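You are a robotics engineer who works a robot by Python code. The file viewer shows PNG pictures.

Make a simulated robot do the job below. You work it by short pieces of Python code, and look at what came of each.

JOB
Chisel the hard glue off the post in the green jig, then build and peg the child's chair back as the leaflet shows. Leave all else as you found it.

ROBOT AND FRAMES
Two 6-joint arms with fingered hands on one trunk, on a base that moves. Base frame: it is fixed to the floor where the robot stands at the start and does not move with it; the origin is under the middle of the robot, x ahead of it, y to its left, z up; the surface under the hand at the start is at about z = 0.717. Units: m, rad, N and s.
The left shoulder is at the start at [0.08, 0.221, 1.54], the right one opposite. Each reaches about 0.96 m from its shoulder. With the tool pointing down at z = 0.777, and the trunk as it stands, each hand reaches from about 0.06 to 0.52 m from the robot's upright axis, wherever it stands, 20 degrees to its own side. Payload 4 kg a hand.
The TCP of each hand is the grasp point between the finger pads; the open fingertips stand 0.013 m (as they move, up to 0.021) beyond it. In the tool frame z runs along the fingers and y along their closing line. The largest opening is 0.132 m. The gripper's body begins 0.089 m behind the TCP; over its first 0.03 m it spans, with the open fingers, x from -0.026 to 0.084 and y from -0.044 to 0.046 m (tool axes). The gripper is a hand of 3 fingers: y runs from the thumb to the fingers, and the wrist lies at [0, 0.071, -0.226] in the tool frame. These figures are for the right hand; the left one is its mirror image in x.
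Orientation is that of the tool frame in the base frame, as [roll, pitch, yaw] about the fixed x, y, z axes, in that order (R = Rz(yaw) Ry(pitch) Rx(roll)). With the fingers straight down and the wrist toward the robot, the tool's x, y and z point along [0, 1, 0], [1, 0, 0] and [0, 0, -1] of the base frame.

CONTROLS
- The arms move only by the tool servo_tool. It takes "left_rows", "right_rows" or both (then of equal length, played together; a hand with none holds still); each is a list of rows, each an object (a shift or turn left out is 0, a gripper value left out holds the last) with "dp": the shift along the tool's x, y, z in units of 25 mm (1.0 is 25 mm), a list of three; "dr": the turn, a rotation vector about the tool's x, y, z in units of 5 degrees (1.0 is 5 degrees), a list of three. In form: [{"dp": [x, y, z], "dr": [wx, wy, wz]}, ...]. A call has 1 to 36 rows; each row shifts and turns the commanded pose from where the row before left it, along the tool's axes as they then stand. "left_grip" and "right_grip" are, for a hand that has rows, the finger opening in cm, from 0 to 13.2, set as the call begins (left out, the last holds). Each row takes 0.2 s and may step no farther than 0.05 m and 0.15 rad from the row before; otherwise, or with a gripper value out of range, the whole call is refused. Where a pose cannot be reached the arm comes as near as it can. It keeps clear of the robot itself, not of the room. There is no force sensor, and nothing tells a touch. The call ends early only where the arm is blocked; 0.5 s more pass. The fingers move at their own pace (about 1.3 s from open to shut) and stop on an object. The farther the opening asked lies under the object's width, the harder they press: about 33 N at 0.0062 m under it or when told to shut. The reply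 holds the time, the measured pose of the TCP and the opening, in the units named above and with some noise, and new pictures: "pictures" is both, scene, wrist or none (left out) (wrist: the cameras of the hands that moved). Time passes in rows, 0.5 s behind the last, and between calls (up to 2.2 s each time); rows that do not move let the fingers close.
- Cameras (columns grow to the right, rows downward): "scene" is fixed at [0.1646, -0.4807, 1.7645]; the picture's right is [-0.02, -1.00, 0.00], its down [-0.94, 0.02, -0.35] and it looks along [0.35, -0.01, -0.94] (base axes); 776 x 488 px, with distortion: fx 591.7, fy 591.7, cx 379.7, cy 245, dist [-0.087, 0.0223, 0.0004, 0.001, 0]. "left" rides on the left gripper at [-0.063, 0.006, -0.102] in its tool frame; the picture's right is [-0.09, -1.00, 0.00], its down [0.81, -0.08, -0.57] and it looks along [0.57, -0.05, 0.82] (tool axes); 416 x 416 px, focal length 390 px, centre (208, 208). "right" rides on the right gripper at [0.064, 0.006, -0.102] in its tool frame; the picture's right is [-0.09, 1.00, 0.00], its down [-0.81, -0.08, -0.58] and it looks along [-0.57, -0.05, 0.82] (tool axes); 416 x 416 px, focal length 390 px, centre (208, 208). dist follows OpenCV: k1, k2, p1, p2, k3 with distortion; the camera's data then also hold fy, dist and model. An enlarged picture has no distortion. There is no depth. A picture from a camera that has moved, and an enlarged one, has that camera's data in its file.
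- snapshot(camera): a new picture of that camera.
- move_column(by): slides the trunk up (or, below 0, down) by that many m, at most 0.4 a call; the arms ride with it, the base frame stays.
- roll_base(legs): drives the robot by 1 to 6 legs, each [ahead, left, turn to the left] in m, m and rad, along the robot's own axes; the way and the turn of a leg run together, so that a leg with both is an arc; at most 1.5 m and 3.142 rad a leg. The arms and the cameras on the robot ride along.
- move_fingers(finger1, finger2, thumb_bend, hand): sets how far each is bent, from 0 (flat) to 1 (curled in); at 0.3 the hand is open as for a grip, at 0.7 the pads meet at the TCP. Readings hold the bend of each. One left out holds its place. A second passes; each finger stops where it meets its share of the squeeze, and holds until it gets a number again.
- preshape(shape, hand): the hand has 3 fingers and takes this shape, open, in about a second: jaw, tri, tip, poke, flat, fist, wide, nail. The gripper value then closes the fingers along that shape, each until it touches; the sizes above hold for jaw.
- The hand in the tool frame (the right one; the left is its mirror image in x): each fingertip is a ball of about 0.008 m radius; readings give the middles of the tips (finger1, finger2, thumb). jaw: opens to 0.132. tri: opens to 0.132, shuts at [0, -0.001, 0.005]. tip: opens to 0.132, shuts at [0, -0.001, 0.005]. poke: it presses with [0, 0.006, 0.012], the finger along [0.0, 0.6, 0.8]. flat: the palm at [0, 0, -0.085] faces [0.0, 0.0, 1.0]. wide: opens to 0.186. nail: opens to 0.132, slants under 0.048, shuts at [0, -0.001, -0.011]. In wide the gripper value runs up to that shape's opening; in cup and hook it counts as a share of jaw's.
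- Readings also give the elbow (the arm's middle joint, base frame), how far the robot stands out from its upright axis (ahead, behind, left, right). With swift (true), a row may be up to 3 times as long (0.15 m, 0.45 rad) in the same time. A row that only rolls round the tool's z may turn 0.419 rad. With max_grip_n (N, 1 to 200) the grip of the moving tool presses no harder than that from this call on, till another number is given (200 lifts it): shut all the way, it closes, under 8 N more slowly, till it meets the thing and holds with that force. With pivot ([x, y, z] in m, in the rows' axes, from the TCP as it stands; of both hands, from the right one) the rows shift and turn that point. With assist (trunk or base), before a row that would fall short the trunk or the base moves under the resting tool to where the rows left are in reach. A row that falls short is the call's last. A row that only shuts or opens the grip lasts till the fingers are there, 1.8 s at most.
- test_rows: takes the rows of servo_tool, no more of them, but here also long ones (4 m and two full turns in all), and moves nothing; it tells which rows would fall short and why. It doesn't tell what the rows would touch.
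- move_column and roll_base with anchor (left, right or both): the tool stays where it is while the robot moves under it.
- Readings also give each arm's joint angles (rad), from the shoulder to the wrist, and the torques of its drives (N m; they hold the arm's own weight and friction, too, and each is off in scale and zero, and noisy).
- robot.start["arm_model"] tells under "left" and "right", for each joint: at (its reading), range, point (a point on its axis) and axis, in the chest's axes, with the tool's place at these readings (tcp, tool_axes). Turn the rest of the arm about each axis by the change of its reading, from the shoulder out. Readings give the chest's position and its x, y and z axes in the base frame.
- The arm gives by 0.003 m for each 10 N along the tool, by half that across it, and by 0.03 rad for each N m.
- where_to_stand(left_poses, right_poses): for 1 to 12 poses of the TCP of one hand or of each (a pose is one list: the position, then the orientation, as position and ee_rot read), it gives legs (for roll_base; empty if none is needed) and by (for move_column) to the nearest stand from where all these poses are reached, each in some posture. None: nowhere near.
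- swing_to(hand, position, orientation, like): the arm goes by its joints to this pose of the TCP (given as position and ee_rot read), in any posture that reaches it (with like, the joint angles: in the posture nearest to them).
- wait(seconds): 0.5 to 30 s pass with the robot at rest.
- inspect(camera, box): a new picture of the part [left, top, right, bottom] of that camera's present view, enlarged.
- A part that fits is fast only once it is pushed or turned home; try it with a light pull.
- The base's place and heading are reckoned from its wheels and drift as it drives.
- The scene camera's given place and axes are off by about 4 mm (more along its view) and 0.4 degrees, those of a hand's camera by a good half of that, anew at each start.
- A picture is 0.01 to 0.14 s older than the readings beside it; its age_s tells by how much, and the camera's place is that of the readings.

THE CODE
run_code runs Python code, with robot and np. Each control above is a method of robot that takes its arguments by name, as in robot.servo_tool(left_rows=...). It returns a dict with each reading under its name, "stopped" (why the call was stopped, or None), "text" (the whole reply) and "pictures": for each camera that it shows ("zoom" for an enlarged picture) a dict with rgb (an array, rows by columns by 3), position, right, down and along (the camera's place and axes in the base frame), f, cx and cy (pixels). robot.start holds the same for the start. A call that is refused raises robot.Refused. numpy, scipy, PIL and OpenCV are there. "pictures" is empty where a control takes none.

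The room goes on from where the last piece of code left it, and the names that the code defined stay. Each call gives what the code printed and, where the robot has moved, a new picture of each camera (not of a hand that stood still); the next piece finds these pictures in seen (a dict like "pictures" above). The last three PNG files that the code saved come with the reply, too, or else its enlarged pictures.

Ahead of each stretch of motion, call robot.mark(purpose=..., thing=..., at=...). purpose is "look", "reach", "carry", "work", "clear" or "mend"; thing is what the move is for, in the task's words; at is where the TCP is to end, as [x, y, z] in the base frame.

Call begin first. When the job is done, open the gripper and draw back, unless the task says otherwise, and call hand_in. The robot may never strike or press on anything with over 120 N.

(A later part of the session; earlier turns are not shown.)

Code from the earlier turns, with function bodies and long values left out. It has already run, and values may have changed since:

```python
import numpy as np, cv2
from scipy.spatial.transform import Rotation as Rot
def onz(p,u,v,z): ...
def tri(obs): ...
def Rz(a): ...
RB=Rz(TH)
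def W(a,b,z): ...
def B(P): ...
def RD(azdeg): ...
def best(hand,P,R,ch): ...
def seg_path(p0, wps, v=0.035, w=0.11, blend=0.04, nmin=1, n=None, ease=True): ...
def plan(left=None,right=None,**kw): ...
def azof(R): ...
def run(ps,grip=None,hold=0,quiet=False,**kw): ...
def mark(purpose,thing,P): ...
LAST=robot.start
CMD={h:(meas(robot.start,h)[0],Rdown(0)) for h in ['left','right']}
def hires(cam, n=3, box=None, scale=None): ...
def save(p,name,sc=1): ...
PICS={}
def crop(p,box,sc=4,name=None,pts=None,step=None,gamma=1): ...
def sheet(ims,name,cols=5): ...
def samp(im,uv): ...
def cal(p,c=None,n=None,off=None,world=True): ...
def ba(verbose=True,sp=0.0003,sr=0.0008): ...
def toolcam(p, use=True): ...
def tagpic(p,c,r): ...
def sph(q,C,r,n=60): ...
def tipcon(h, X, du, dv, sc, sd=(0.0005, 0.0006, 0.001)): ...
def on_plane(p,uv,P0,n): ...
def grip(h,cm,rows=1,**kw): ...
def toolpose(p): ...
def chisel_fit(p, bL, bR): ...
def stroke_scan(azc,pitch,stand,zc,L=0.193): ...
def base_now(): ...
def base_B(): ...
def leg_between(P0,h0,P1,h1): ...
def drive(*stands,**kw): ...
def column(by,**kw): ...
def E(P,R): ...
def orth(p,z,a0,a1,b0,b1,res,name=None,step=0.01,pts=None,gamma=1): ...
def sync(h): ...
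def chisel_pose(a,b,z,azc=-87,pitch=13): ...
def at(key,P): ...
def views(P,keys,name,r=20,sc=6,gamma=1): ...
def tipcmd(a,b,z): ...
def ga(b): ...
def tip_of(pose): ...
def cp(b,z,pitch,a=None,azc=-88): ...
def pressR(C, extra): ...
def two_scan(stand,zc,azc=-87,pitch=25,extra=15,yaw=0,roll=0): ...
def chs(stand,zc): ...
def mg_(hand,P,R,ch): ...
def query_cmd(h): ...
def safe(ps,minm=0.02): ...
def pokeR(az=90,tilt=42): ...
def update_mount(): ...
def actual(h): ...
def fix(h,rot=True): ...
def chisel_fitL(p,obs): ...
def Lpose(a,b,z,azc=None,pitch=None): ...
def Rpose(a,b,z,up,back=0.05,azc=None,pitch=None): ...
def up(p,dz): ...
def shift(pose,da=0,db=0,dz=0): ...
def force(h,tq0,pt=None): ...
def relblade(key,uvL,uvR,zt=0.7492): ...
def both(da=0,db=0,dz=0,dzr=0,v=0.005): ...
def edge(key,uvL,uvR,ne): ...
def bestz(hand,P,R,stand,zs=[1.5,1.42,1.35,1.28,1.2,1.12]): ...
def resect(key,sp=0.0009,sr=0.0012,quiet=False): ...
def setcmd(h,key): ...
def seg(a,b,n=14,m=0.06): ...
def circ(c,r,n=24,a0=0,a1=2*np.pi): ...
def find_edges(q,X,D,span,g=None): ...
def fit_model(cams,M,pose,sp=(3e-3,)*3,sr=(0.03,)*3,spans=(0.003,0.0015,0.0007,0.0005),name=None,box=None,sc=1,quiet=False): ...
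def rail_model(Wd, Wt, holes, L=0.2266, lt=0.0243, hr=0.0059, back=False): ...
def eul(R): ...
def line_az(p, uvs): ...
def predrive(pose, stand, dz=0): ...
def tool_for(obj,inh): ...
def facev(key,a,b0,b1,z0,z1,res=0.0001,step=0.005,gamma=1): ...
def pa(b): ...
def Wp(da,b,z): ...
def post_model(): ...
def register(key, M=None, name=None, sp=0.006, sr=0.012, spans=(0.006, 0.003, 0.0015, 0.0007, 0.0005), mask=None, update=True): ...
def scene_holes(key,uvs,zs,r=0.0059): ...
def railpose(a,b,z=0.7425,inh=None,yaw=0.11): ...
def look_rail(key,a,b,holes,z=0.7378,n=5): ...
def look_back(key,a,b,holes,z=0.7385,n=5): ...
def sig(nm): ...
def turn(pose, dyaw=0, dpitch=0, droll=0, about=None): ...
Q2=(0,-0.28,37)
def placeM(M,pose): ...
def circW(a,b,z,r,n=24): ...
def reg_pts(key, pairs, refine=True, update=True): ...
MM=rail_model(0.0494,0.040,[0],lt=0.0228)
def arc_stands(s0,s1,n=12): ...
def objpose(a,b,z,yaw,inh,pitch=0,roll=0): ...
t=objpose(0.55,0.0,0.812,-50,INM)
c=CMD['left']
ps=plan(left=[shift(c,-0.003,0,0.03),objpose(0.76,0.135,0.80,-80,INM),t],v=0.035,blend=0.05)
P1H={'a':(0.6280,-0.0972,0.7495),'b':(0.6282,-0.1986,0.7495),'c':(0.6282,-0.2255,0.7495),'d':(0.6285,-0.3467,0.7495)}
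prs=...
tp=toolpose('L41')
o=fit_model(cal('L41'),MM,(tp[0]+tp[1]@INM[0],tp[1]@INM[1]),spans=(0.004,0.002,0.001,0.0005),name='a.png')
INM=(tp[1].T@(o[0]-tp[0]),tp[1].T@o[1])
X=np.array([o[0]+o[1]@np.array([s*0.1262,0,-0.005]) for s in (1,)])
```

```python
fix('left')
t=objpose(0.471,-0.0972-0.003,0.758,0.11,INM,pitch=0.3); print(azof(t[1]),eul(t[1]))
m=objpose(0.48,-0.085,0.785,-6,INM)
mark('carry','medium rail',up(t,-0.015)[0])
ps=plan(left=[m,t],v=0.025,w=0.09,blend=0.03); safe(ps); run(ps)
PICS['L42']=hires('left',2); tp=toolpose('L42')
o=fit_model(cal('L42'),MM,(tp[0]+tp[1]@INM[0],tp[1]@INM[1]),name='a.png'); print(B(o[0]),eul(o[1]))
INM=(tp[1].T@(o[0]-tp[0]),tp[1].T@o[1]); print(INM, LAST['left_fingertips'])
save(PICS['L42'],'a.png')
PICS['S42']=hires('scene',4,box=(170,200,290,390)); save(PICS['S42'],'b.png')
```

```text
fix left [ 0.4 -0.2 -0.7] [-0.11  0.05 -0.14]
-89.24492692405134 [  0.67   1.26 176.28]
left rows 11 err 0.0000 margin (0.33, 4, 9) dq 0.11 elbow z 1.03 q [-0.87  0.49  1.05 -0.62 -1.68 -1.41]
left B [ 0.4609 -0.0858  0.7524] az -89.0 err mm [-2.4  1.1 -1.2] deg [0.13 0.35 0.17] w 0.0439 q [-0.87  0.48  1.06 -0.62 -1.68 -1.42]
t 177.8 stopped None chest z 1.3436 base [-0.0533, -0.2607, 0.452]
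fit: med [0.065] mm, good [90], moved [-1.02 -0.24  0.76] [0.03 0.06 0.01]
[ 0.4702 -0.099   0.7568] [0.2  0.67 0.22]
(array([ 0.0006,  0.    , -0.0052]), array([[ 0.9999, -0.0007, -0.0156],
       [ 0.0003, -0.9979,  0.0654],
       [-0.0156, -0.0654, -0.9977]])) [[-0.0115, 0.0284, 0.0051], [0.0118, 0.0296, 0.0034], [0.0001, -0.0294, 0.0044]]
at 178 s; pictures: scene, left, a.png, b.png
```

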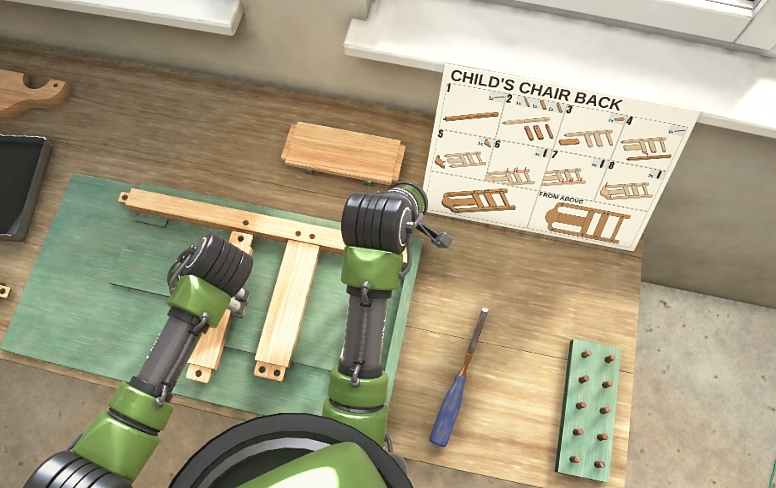

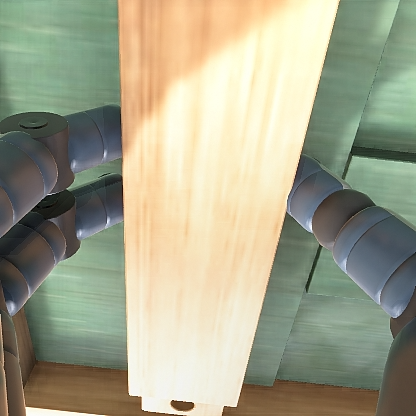

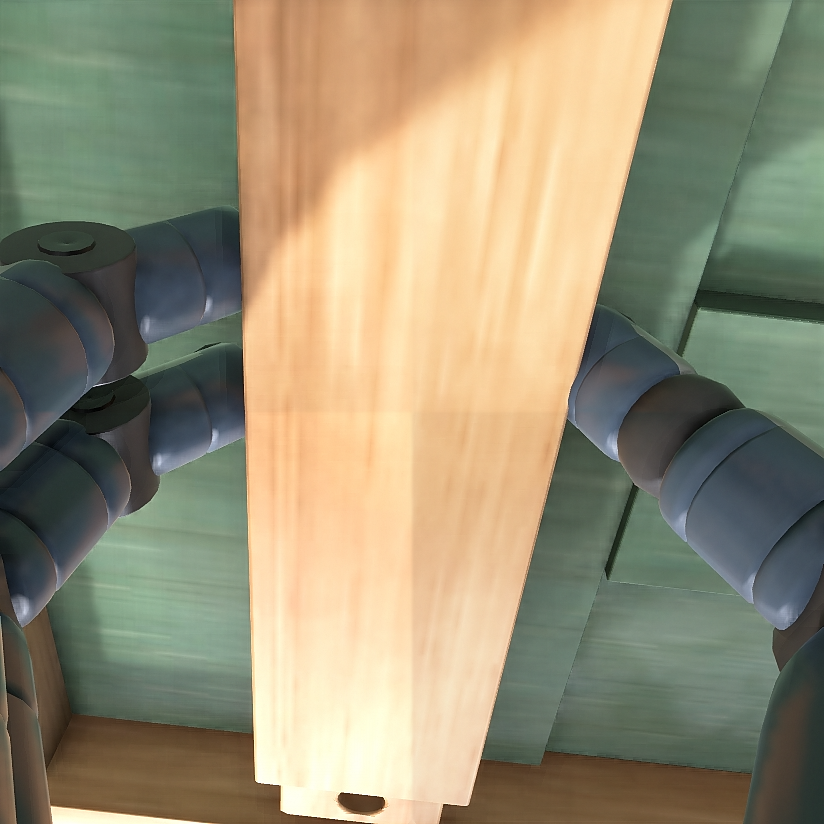

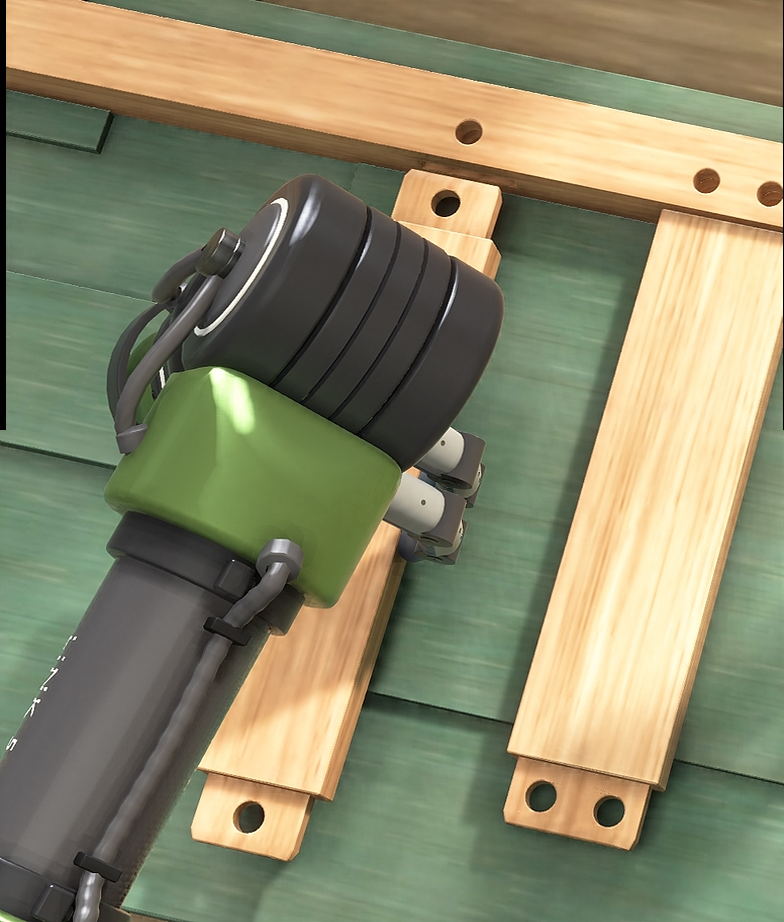

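```python
X=np.array([o[0]+o[1]@np.array([s*0.1262,0,-0.0055]) for s in (1,-1)]); print(B(X[0]),B(X[1]))
H=scene_holes('S42',at('S42',X),X[:,2]); d=H[0]-H[1]; yaw=np.degrees(np.arctan2(d[1],d[0])); c=H.mean(0); print(c,yaw)
t=turn(shift(CMD['left'],0.4735-c[0],-0.0976-c[1],0.7428-o[0][2]),dyaw=0.11-yaw)
ps=plan(left=[t],v=0.008); safe(ps); run(ps)
PICS['L43']=hires('left',2); tp=toolpose('L43')
o=fit_model(cal('L43'),MM,(tp[0]+tp[1]@INM[0],tp[1]@INM[1])); print(B(o[0]),eul(o[1]))
H=look_rail('S43',0.4735,-0.0975,[0])
sheet([facev(k,0.6156,-0.13,-0.065,0.715,0.755,res=0.00008,gamma=0.7) for k in ('S43','L43')],'a.png',2)
```

```text
[ 0.5963 -0.0986  0.7498] [ 0.3439 -0.0994  0.7528]
[ 0.5956 -0.0974  0.7498] r 5.91 e 0.04
[ 0.3427 -0.0993  0.7528] r 5.93 e 0.04
[ 0.4692 -0.0983  0.7513] 0.43550021143812534
left rows 4 err 0.0000 margin (0.34, 4, 0) dq 0.03 elbow z 1.03 q [-0.86  0.51  0.98 -0.62 -1.63 -1.39]
left B [ 0.468 -0.084  0.74 ] az -89.7 err mm [0.4 2.  0.4] deg [ 0.25 -0.05 -0.13] w 0.0439 q [-0.87  0.5   0.99 -0.62 -1.63 -1.39]
t 178.9 stopped None chest z 1.3436 base [-0.0533, -0.2607, 0.452]
fit: med [0.044] mm, good [91], moved [-0.26 -0.01  0.02] [-0.1  -0.11  0.02]
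[ 0.4742 -0.0988  0.743 ] [-0.37  0.27  0.14]
[ 0.601  -0.0975  0.7378] r 5.95 e 0.04
[ 0.3482 -0.0967  0.7378] r 5.94 e 0.04
front [ 0.601  -0.0975  0.7378] yaw -0.16
at 179 s; pictures: scene, left, b.png, a.png
```

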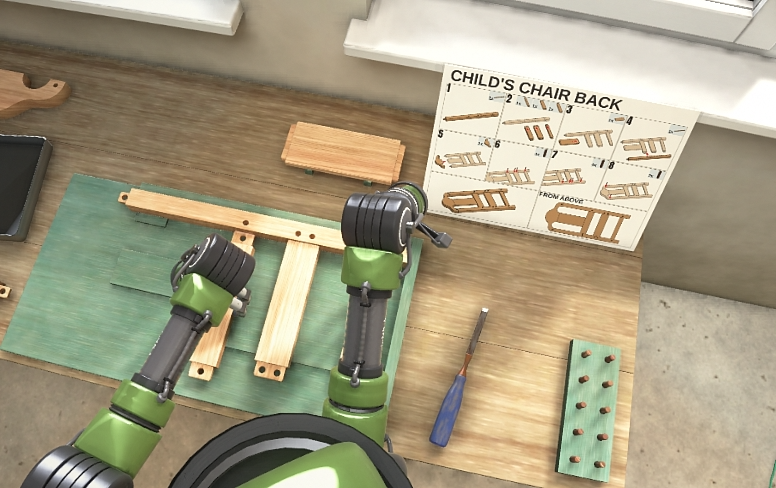

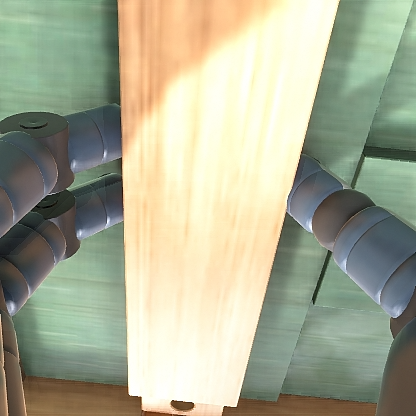

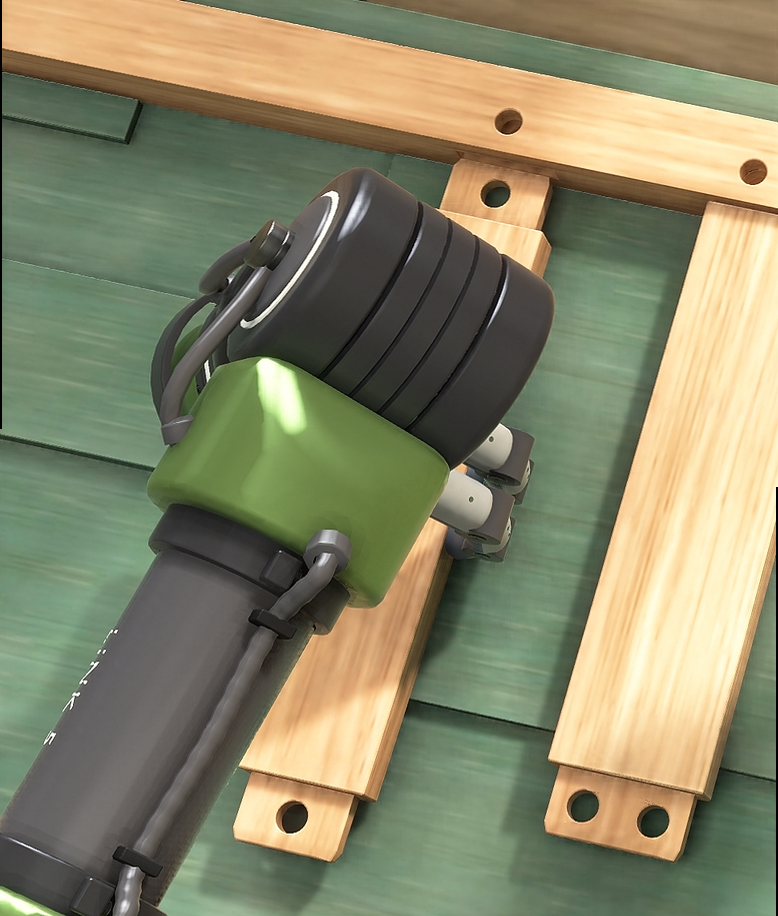

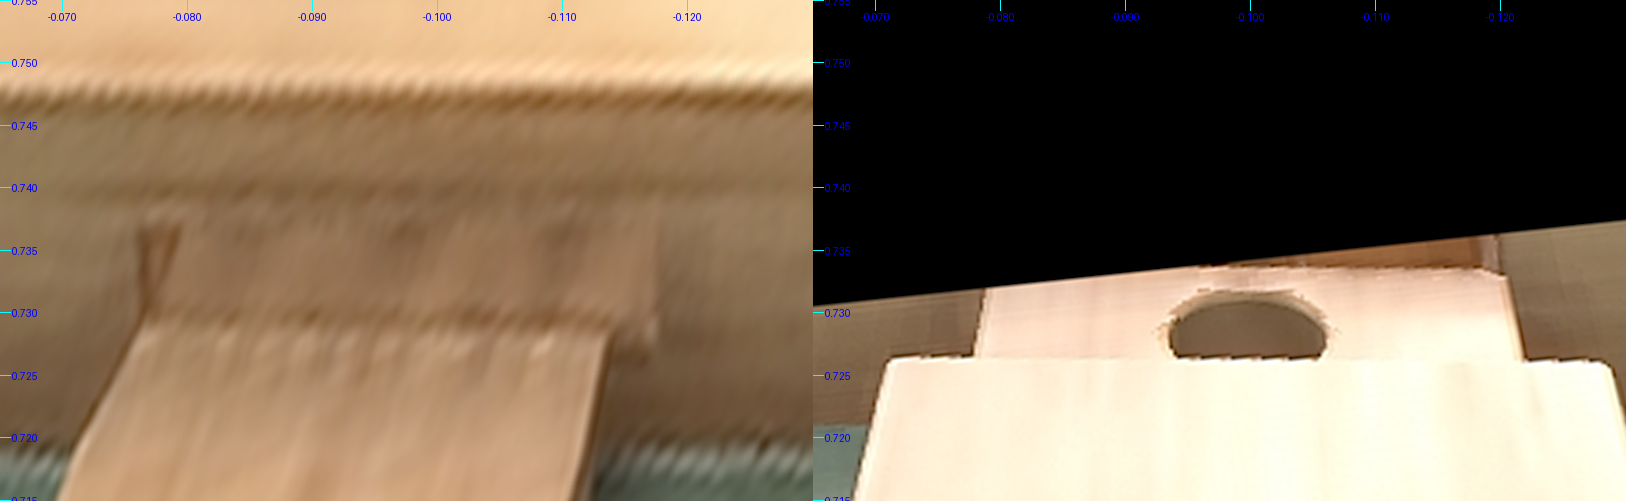

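```python
tq0=np.array(LAST['left_joint torques']); a0=H[1][0]
t=turn(shift(CMD['left'],0.011,0.0,-0.0006),dpitch=0.5,dyaw=0.15)
mark('work','medium rail',shift(t,0.019)[0])
ps={'left':seg_path(CMD['left'],[turn(shift(CMD['left'],0.002,0,-0.0006),dpitch=0.5),t],v=0.004,blend=0.002)}; safe(ps); run(ps)
F=force('left',tq0); print(F)
H=look_back('S44',a0+0.1262+0.009,-0.0975,[0])
if H[0][0]>a0+0.007 and F[0][0]>-9:
    t=turn(shift(CMD['left'],0.3756-H[0][0]+0.003,0.0,0),dpitch=-0.5)
    ps=plan(left=[t],v=0.006); safe(ps); run(ps)
    print(force('left',tq0)); H=look_back('S44',0.502,-0.0975,[0])
```

```text
left rows 5 err 0.0000 margin (0.38, 4, 0) dq 0.04 elbow z 1.04 q [-0.86  0.56  0.89 -0.62 -1.6  -1.38]
left B [ 0.4799 -0.0856  0.7391] az -89.4 err mm [1.3 0.4 0.1] deg [ 0.37  0.08 -0.  ] w 0.0439 q [-0.86  0.56  0.9  -0.62 -1.61 -1.38]
t 180.3 stopped None chest z 1.3437 base [-0.0533, -0.2607, 0.452]
(array([-1.3,  1.7,  1.3]), array([-0.84,  0.44, -0.14,  0.39,  0.46,  0.03]))
[ 0.3593 -0.0987  0.7385] r 5.92 e 0.04
left rows 5 err 0.0000 margin (0.42, 4, 0) dq 0.04 elbow z 1.05 q [-0.85  0.65  0.73 -0.62 -1.54 -1.34]
left B [ 0.4952 -0.0856  0.7391] az -89.3 err mm [-2.7  0.2  0.1] deg [0.31 0.23 0.12] w 0.0439 q [-0.86  0.63  0.78 -0.62 -1.56 -1.35]
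t 181.7 stopped None chest z 1.3443 base [-0.0534, -0.2606, 0.452]
(array([-7.5,  2.5,  2.3]), array([-1.33,  3.72,  1.38,  0.22,  1.79,  0.68]))
[ 0.3751 -0.0982  0.7385] r 5.92 e 0.03
at 182 s; pictures: scene, left, b.png
```

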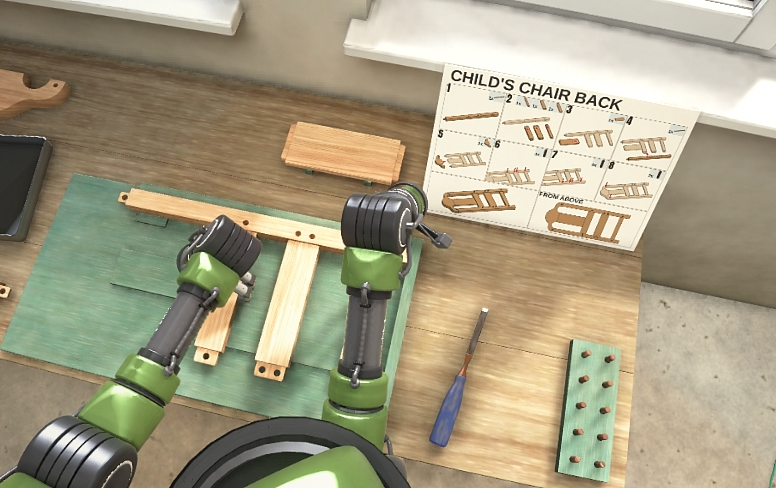

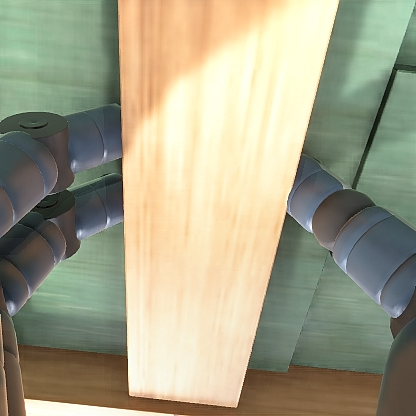

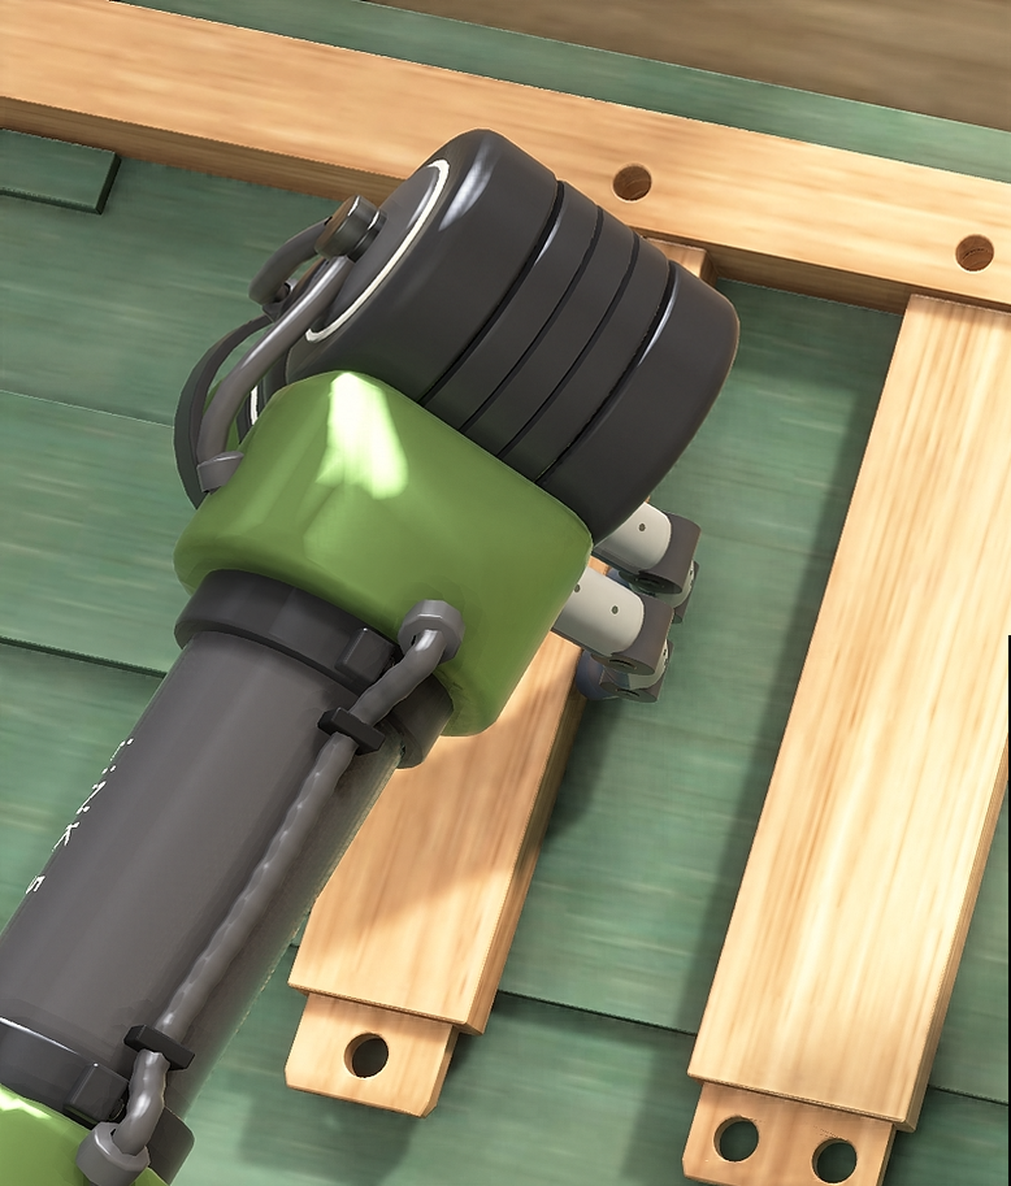

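```python
import itertools
def mgv(hand,P,R,ch):
    o=best(hand,P,R,ch); return (o[0][1],o[0][0][6]) if o else (-1,0)
res=[]
for zc in (1.25,1.344):
  for b0 in (-0.15,-0.05,0.05,0.15,0.25,0.35):
    for hd in (-30,-10,10,30):
        ch=chs((0,b0,hd),zc)
        print(zc,b0,hd,'pick az0',[mg_('left',W(0.385,0.62,z),RD(0),ch) for z in (0.725,0.80)],'pick180',[mg_('left',W(0.385,0.63,z),RD(180),ch) for z in (0.725,)],'place180',[mg_('left',W(a,-0.138,z),RD(180),ch) for a,z in ((0.345,0.79),(0.372,0.737))],'R place180',[mg_('right',W(a,-0.138,z),RD(180),ch) for a,z in ((0.345,0.76),)])
```

```text
1.25 -0.15 -30 pick az0 ['    --    ', '0.19(-1.2)'] pick180 ['    --    '] place180 ['0.03(-2.3)', '0.19(-2.3)'] R place180 ['0.47(-2.5)']
1.25 -0.15 -10 pick az0 ['    --    ', '0.06(-1.2)'] pick180 ['0.45(+1.8)'] place180 ['0.19(-2.4)', '0.35(-2.4)'] R place180 ['0.48(-2.4)']
1.25 -0.15 10 pick az0 ['    --    ', '0.10(-1.0)'] pick180 ['0.72(+1.9)'] place180 ['0.37(-2.5)', '0.52(-2.5)'] R place180 ['0.30(-2.3)']
1.25 -0.15 30 pick az0 ['    --    ', '    --    '] pick180 ['0.37(+1.9)'] place180 ['0.39(-2.6)', '0.41(-2.6)'] R place180 ['0.14(-2.2)']
1.25 -0.05 -30 pick az0 ['0.07(-1.2)', '    --    '] pick180 ['0.02(+1.9)'] place180 ['0.21(-2.2)', '0.36(-2.1)'] R place180 ['0.26(-2.7)']
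1.25 -0.05 -10 pick az0 ['    --    ', '    --    '] pick180 ['0.51(+2.0)'] place180 ['0.30(-2.3)', '0.47(-2.2)'] R place180 ['0.32(-2.6)']
1.25 -0.05 10 pick az0 ['    --    ', '    --    '] pick180 ['0.61(+2.1)'] place180 ['0.39(-2.4)', '0.55(-2.3)'] R place180 ['0.15(-2.5)']
1.25 -0.05 30 pick az0 ['    --    ', '    --    '] pick180 ['0.75(+2.2)'] place180 ['0.49(-2.4)', '0.59(-2.4)'] R place180 ['0.03(-2.5)']
1.25 0.05 -30 pick az0 ['    --    ', '    --    '] pick180 ['0.07(+2.0)'] place180 ['0.19(-2.1)', '0.36(-2.1)'] R place180 ['    --    ']
1.25 0.05 -10 pick az0 ['    --    ', '    --    '] pick180 ['0.48(+2.1)'] place180 ['0.28(-2.2)', '0.44(-2.1)'] R place180 ['0.04(-3.0)']
1.25 0.05 10 pick az0 ['    --    ', '    --    '] pick180 ['0.59(+2.3)'] place180 ['0.39(-2.2)', '0.55(-2.2)'] R place180 ['    --    ']
1.25 0.05 30 pick az0 ['    --    ', '    --    '] pick180 ['0.65(+2.4)'] place180 ['0.41(-2.3)', '0.45(-2.2)'] R place180 ['0.02(+2.7)']
1.25 0.15 -30 pick az0 ['    --    ', '    --    '] pick180 ['0.15(+2.1)'] place180 ['0.21(-2.0)', '0.36(-2.0)'] R place180 ['0.02(+3.0)']
1.25 0.15 -10 pick az0 ['    --    ', '    --    '] pick180 ['0.53(+2.3)'] place180 ['0.32(-2.0)', '0.48(-2.0)'] R place180 ['0.08(+2.9)']
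1.25 0.15 10 pick az0 ['    --    ', '    --    '] pick180 ['0.57(+2.4)'] place180 ['0.46(-2.1)', '0.58(-2.0)'] R place180 ['0.12(+2.7)']
1.25 0.15 30 pick az0 ['    --    ', '    --    '] pick180 ['0.47(+2.5)'] place180 ['0.31(-2.1)', '0.35(-2.0)'] R place180 ['0.11(+2.2)']
1.25 0.25 -30 pick az0 ['    --    ', '    --    '] pick180 ['0.29(+2.2)'] place180 ['0.28(-1.9)', '0.43(-1.9)'] R place180 ['0.28(+2.7)']
1.25 0.25 -10 pick az0 ['    --    ', '    --    '] pick180 ['0.38(+2.4)'] place180 ['0.44(-1.9)', '0.61(-1.8)'] R place180 ['0.34(+2.6)']
1.25 0.25 10 pick az0 ['    --    ', '    --    '] pick180 ['0.35(+2.6)'] place180 ['0.48(-1.9)', '    --    '] R place180 ['0.25(+2.4)']
1.25 0.25 30 pick az0 ['    --    ', '    --    '] pick180 ['0.26(+2.7)'] place180 ['    --    ', '    --    '] R place180 ['0.14(+2.1)']
1.25 0.35 -30 pick az0 ['    --    ', '    --    '] pick180 ['0.23(+2.4)'] place180 ['0.46(-1.7)', '0.53(-1.6)'] R place180 ['0.48(+2.5)']
1.25 0.35 -10 pick az0 ['    --    ', '    --    '] pick180 ['0.26(+2.7)'] place180 ['    --    ', '    --    '] R place180 ['0.50(+2.4)']
1.25 0.35 10 pick az0 ['    --    ', '    --    '] pick180 ['0.04(+3.0)'] place180 ['    --    ', '    --    '] R place180 ['0.39(+2.2)']
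1.25 0.35 30 pick az0 ['    --    ', '    --    '] pick180 ['0.00(+3.0)'] place180 ['    --    ', '    --    '] R place180 ['0.04(+2.1)']
1.344 -0.15 -30 pick az0 ['    --    ', '    --    '] pick180 ['    --    '] place180 ['0.28(-2.1)', '0.46(-2.2)'] R place180 ['0.58(-2.4)']
1.344 -0.15 -10 pick az0 ['    --    ', '    --    '] pick180 ['    --    '] place180 ['0.42(-2.2)', '0.61(-2.2)'] R place180 ['0.71(-2.3)']
1.344 -0.15 10 pick az0 ['    --    ', '    --    '] pick180 ['    --    '] place180 ['0.59(-2.4)', '0.65(-2.4)'] R place180 ['0.55(-2.2)']
1.344 -0.15 30 pick az0 ['    --    ', '    --    '] pick180 ['    --    '] place180 ['0.49(-2.5)', '0.52(-2.5)'] R place180 ['0.40(-2.0)']
1.344 -0.05 -30 pick az0 ['0.26(-1.0)', '0.12(-1.2)'] pick180 ['0.02(+1.7)'] place180 ['0.44(-2.0)', '0.61(-2.0)'] R place180 ['0.35(-2.7)']
1.344 -0.05 -10 pick az0 ['0.24(-0.9)', '0.01(-1.1)'] pick180 ['0.51(+1.8)'] place180 ['0.54(-2.1)', '0.70(-2.1)'] R place180 ['0.48(-2.5)']
1.344 -0.05 10 pick az0 ['0.29(-0.7)', '0.00(-0.9)'] pick180 ['0.84(+2.0)'] place180 ['0.62(-2.2)', '0.78(-2.2)'] R place180 ['0.41(-2.4)']
1.344 -0.05 30 pick az0 ['    --    ', '    --    '] pick180 ['0.73(+2.0)'] place180 ['0.55(-2.3)', '0.59(-2.3)'] R place180 ['0.31(-2.4)']
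1.344 0.05 -30 pick az0 ['0.11(-1.1)', '    --    '] pick180 ['0.07(+1.8)'] place180 ['0.41(-1.9)', '0.58(-1.9)'] R place180 ['0.03(-3.0)']
1.344 0.05 -10 pick az0 ['0.02(-0.9)', '    --    '] pick180 ['0.60(+2.0)'] place180 ['0.49(-2.0)', '0.66(-2.0)'] R place180 ['0.09(-2.9)']
1.344 0.05 10 pick az0 ['0.01(-0.8)', '    --    '] pick180 ['0.82(+2.1)'] place180 ['0.61(-2.1)', '0.67(-2.0)'] R place180 ['    --    ']
1.344 0.05 30 pick az0 ['0.21(-0.6)', '    --    '] pick180 ['0.79(+2.2)'] place180 ['0.41(-2.2)', '0.45(-2.1)'] R place180 ['0.30(+2.6)']
1.344 0.15 -30 pick az0 ['    --    ', '    --    '] pick180 ['0.15(+1.9)'] place180 ['0.41(-1.9)', '0.57(-1.8)'] R place180 ['0.06(+2.9)']
1.344 0.15 -10 pick az0 ['    --    ', '    --    '] pick180 ['0.73(+2.1)'] place180 ['0.53(-1.9)', '0.69(-1.8)'] R place180 ['0.14(+2.9)']
1.344 0.15 10 pick az0 ['    --    ', '    --    '] pick180 ['0.70(+2.3)'] place180 ['0.54(-1.9)', '0.58(-1.8)'] R place180 ['0.39(+2.5)']
1.344 0.15 30 pick az0 ['    --    ', '    --    '] pick180 ['0.59(+2.4)'] place180 ['0.31(-2.0)', '    --    '] R place180 ['0.36(+2.1)']
1.344 0.25 -30 pick az0 ['    --    ', '    --    '] pick180 ['0.29(+2.0)'] place180 ['0.48(-1.8)', '0.65(-1.7)'] R place180 ['0.37(+2.6)']
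1.344 0.25 -10 pick az0 ['    --    ', '    --    '] pick180 ['0.64(+2.3)'] place180 ['0.67(-1.7)', '    --    '] R place180 ['0.51(+2.5)']
1.344 0.25 10 pick az0 ['    --    ', '    --    '] pick180 ['0.46(+2.5)'] place180 ['    --    ', '    --    '] R place180 ['0.50(+2.2)']
1.344 0.25 30 pick az0 ['    --    ', '    --    '] pick180 ['0.34(+2.7)'] place180 ['    --    ', '    --    '] R place180 ['0.14(+1.9)']
1.344 0.35 -30 pick az0 ['    --    ', '    --    '] pick180 ['0.51(+2.2)'] place180 ['    --    ', '    --    '] R place180 ['0.60(+2.4)']
1.344 0.35 -10 pick az0 ['    --    ', '    --    '] pick180 ['0.35(+2.7)'] place180 ['    --    ', '    --    '] R place180 ['0.74(+2.3)']
1.344 0.35 10 pick az0 ['    --    ', '    --    '] pick180 ['0.08(+2.9)'] place180 ['    --    ', '    --    '] R place180 ['0.62(+2.1)']
1.344 0.35 30 pick az0 ['    --    ', '    --    '] pick180 ['0.03(+3.0)'] place180 ['    --    ', '    --    '] R place180 ['0.04(+1.9)']
at 182 s; pictures: none, as the robot has not moved
```

```python
c=shift(CMD['left'],-0.002,0,0)
t=E(W(0.37,0.02,0.83),RD(-85))
mark('clear','medium rail',t[0])
ps={'left':[c,c]+seg_path(c,[up(c,0.045),t],v=0.03,blend=0.03)}
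safe(ps); run(ps,grip={'left':6.2})
H=look_back('S45',0.502,-0.0975,[0])
PICS['L45']=hires('left',3); save(PICS['L45'],'a.png')
```

```text
left rows 12 err 0.0000 margin (0.14, 4, 10) dq 0.14 elbow z 0.98 q [-0.67  0.19  1.7  -0.73 -1.87 -1.72]
left B [0.3628 0.0332 0.8281] az -84.6 err mm [ 0.1  0.3 -1.9] deg [-0.06  0.22 -0.16] w 0.0621 q [-0.68  0.18  1.72 -0.74 -1.87 -1.73]
t 184.6 stopped None chest z 1.3438 base [-0.0533, -0.2607, 0.452]
[ 0.375  -0.0992  0.7385] r 5.92 e 0.03
at 185 s; pictures: scene, left, b.png, a.png
```

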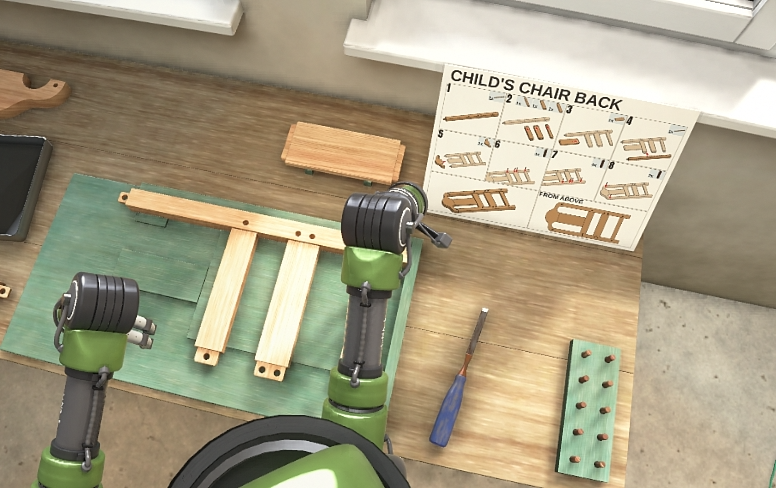

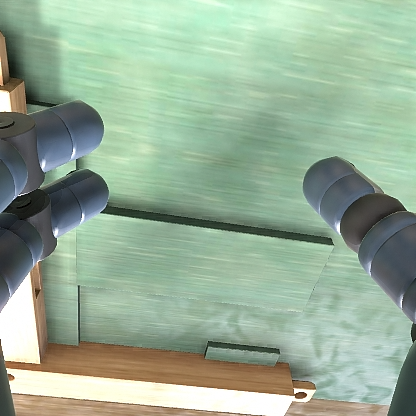

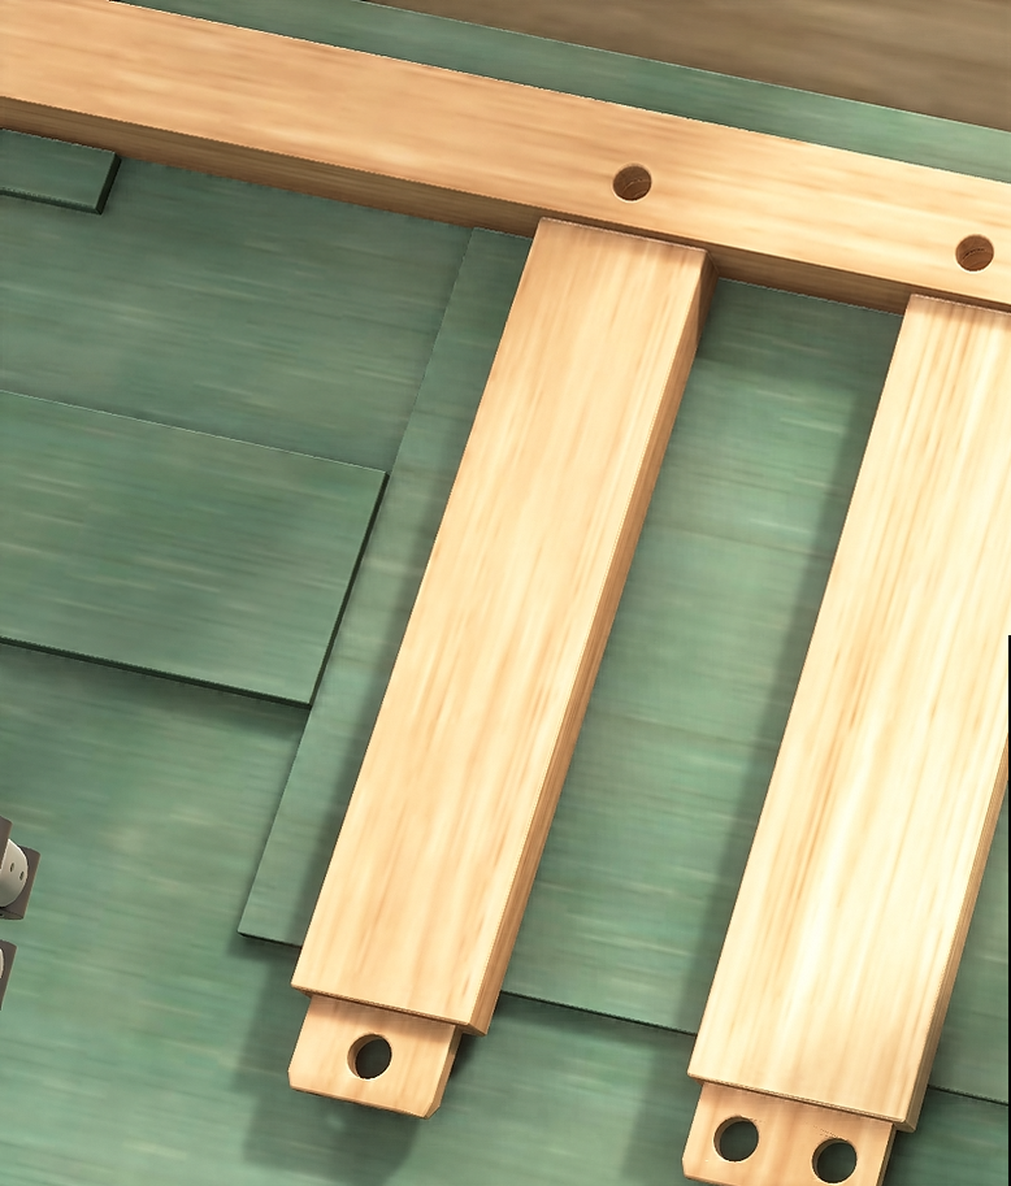

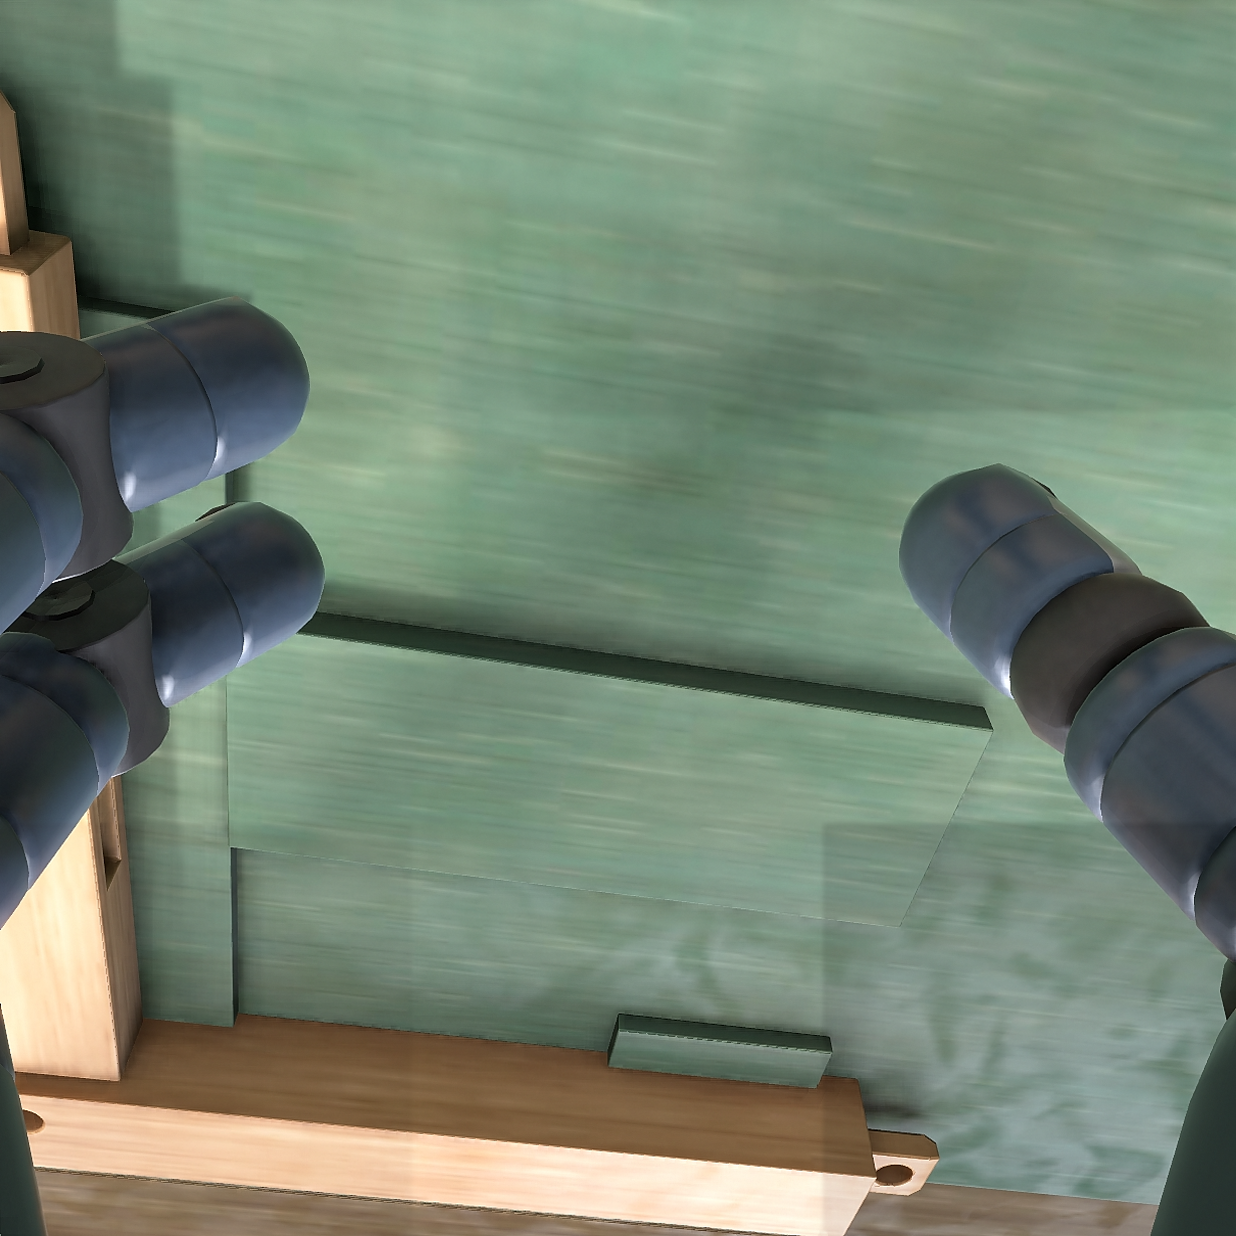

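```python
q=cal('L45'); nb=W(0,1,0)
bf=-0.0984+0.0249
print('slot far end',[B(on_plane(q,uv,W(0.5,bf,0.73),nb)).round(4) for uv in [(107,888),(121,862),(120,1078),(142,1020),(29,272),(70,238)]])
print('pad',[B(onz(q,*uv,0.726)).round(4) for uv in [(992,730),(901,927),(230,848)]], B(onz(q,985,707,0.718)).round(4))
# splat corners: scene S37 and right hand R41
qs=cal('S37'); qr=cal('R41')
c1=crop(PICS['S37'],(900,330,1100,590),sc=4); c2=crop(PICS['S37'],(1260,400,1460,660),sc=4); 
sheet([c1,c2],'a.png',2)
crop(PICS['R41'],(130,620,340,820),sc=5).save('b.png')
```

```text
slot far end [array([ 0.5373, -0.0735,  0.742 ]), array([ 0.5383, -0.0735,  0.7328]), array([ 0.608 , -0.0735,  0.7461]), array([ 0.6073, -0.0735,  0.7285]), array([ 0.3861, -0.0735,  0.7472]), array([ 0.3857, -0.0735,  0.7302])]
pad [array([0.4658, 0.1244, 0.726 ]), array([0.5349, 0.1252, 0.726 ]), array([ 0.5362, -0.0492,  0.726 ])] [0.4654 0.1247 0.718 ]
at 185 s; pictures: a.png, b.png
```

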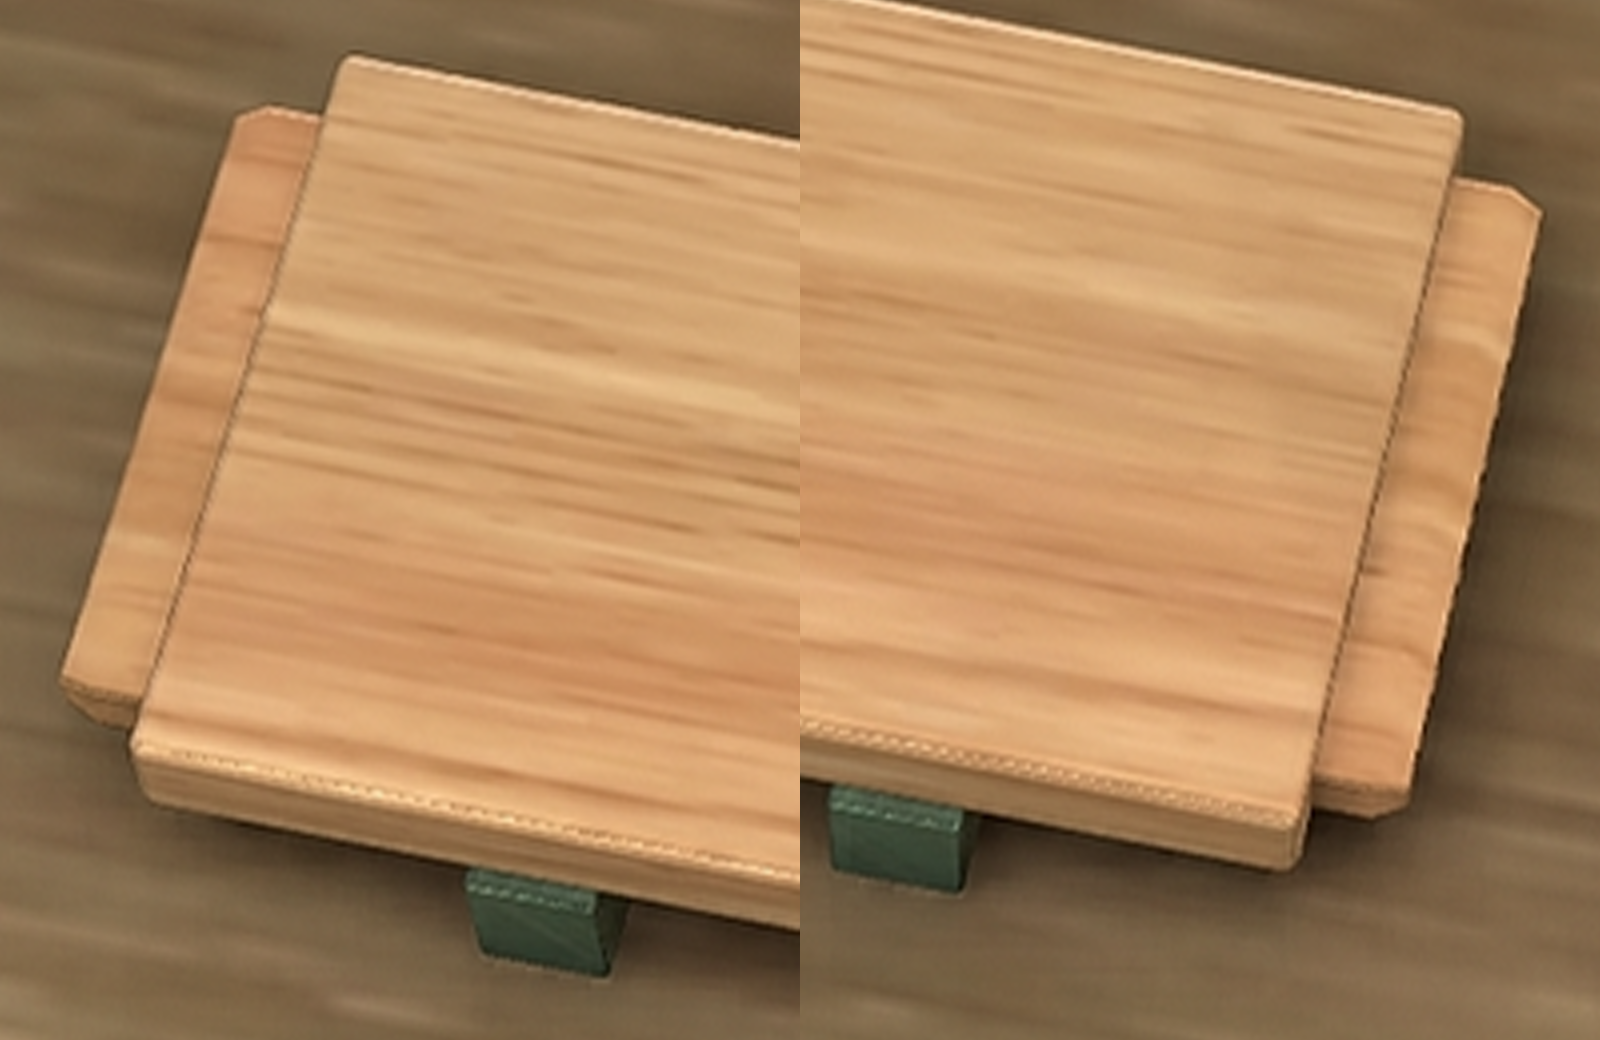

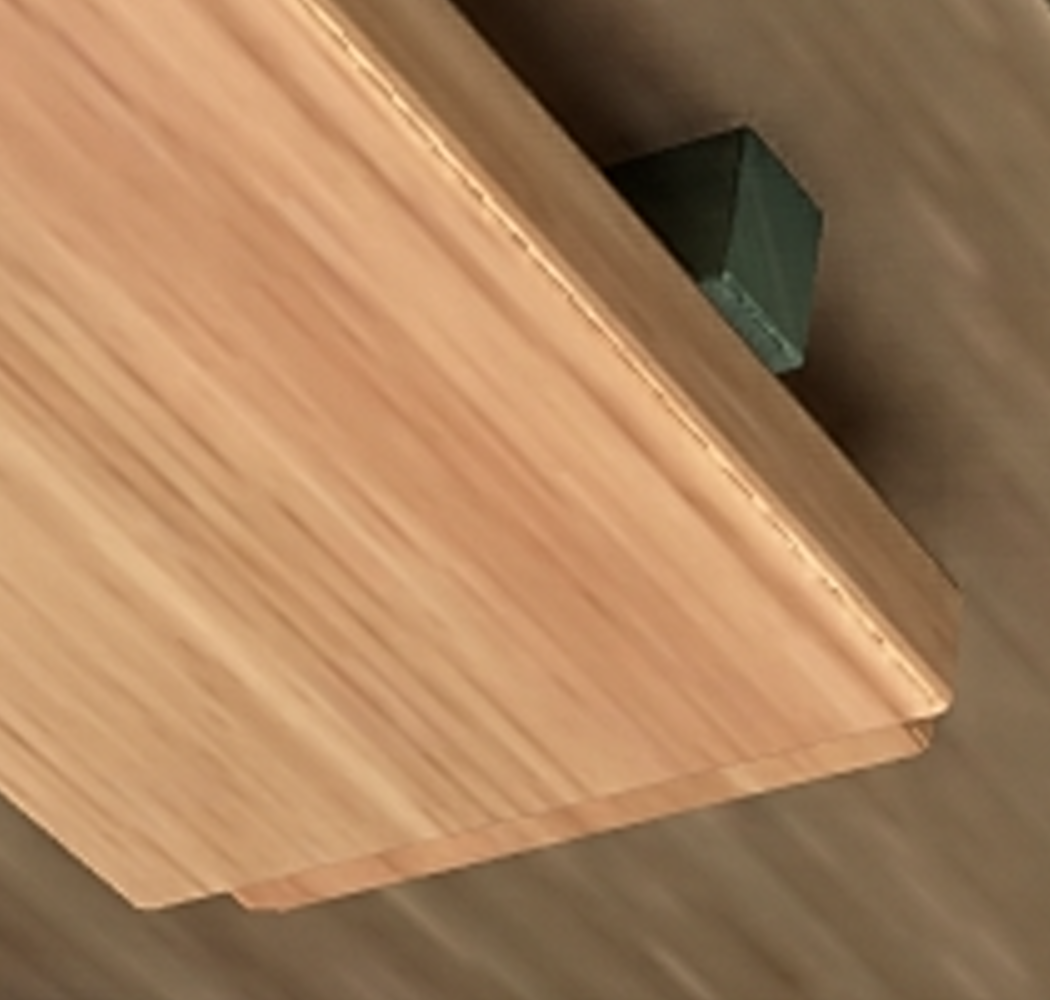

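```python
def T2(u1,u2): 
    r=tri([(qs,*u1),(qr,*u2)]); return B(r[0]).round(4),r[1:]
for nm,u1,u2 in [('stick bot',(1051.75,574.25),(279,645)),('stick top',(1048.25,558),(275.4,675)),('top near-left',(933.3,516.3),(320.6,761.6)),('bot near-left',(937.5,530.8),(322.4,738)),('top far-left',(986.3,344),(158.4,802.2))]: print(nm,T2(u1,u2))
for z in (0.734,0.736):
    print(z,[B(onz(qs,*u,z)).round(4)[:2] for u in [(933.3,516.3),(986.3,344),(1425.8,428),(1385.5,607)]])
```

```text
stick bot (array([ 0.7716, -0.184 ,  0.7053]), ([0.00021317838757480722, 0.0002131783875747633],))
stick top (array([ 0.7707, -0.1844,  0.7232]), ([4.7761152779763984e-05, 4.7761152779867146e-05],))
top near-left (array([ 0.7733, -0.1303,  0.7369]), ([0.0002186355211962428, 0.00021863552119629837],))
bot near-left (array([ 0.7729, -0.1307,  0.7243]), ([0.0001611139032584315, 0.00016111390325847504],))
top far-left (array([ 0.8681, -0.13  ,  0.7366]), ([0.00025109818484762695, 0.00025109818484791925],))
0.734 [array([ 0.7749, -0.1295]), array([ 0.8693, -0.1291]), array([ 0.8698, -0.3425]), array([ 0.7745, -0.3435])]
0.736 [array([ 0.7739, -0.1301]), array([ 0.8682, -0.1297]), array([ 0.8686, -0.3427]), array([ 0.7736, -0.3437])]
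at 185 s; pictures: none, as the robot has not moved
```

```python
def splat_model(L=0.2135,Wd=0.0946,Wt=0.085,lt=0.0115,zt=-0.003,ends=(1,-1),sides=(1,-1)):
    h=L/2;w=Wd/2;t=Wt/2;m=[]
    for s in sides: m.append(seg((-h,s*w,-0.0003),(h,s*w,-0.0003),n=40,m=0.02))
    for e in ends:
        m.append(seg((e*h,-w,0),(e*h,w,0),n=16)); m.append(seg((e*(h+lt),-t+0.003,zt),(e*(h+lt),t-0.003,zt),n=16))
    return np.vstack(m)
MS=splat_model()
sp0=(W(0.8207,-0.237,0.7375),RB@Rz(np.radians(90)))
o=fit_model([cal('S37'),cal('R41')],splat_model(sides=(-1,)),sp0,name='a.png'); print(B(o[0]),eul(o[1]))
S2=(0,-0.04,10)
for st in [(0,-0.05,10),(0,-0.04,10),(0,-0.07,10),(0,-0.05,0),(0,-0.05,20),(0,-0.03,15),(0,-0.08,0),(0,-0.08,-10)]:
    print(st,[mg_('left',W(0.385,0.615,z),RD(az),chs(st,1.344)) for z,az in ((0.724,0),(0.76,0),(0.78,-10),(0.80,-15))])
```

```text
Traceback (most recent call last):
  File "code128", line 9, in <module>
    o=fit_model([cal('S37'),cal('R41')],splat_model(sides=(-1,)),sp0,name='a.png'); print(B(o[0]),eul(o[1]))
IndexError: too many indices for array: array is 1-dimensional, but 2 were indexed
at 185 s; pictures: none, as the robot has not moved
```

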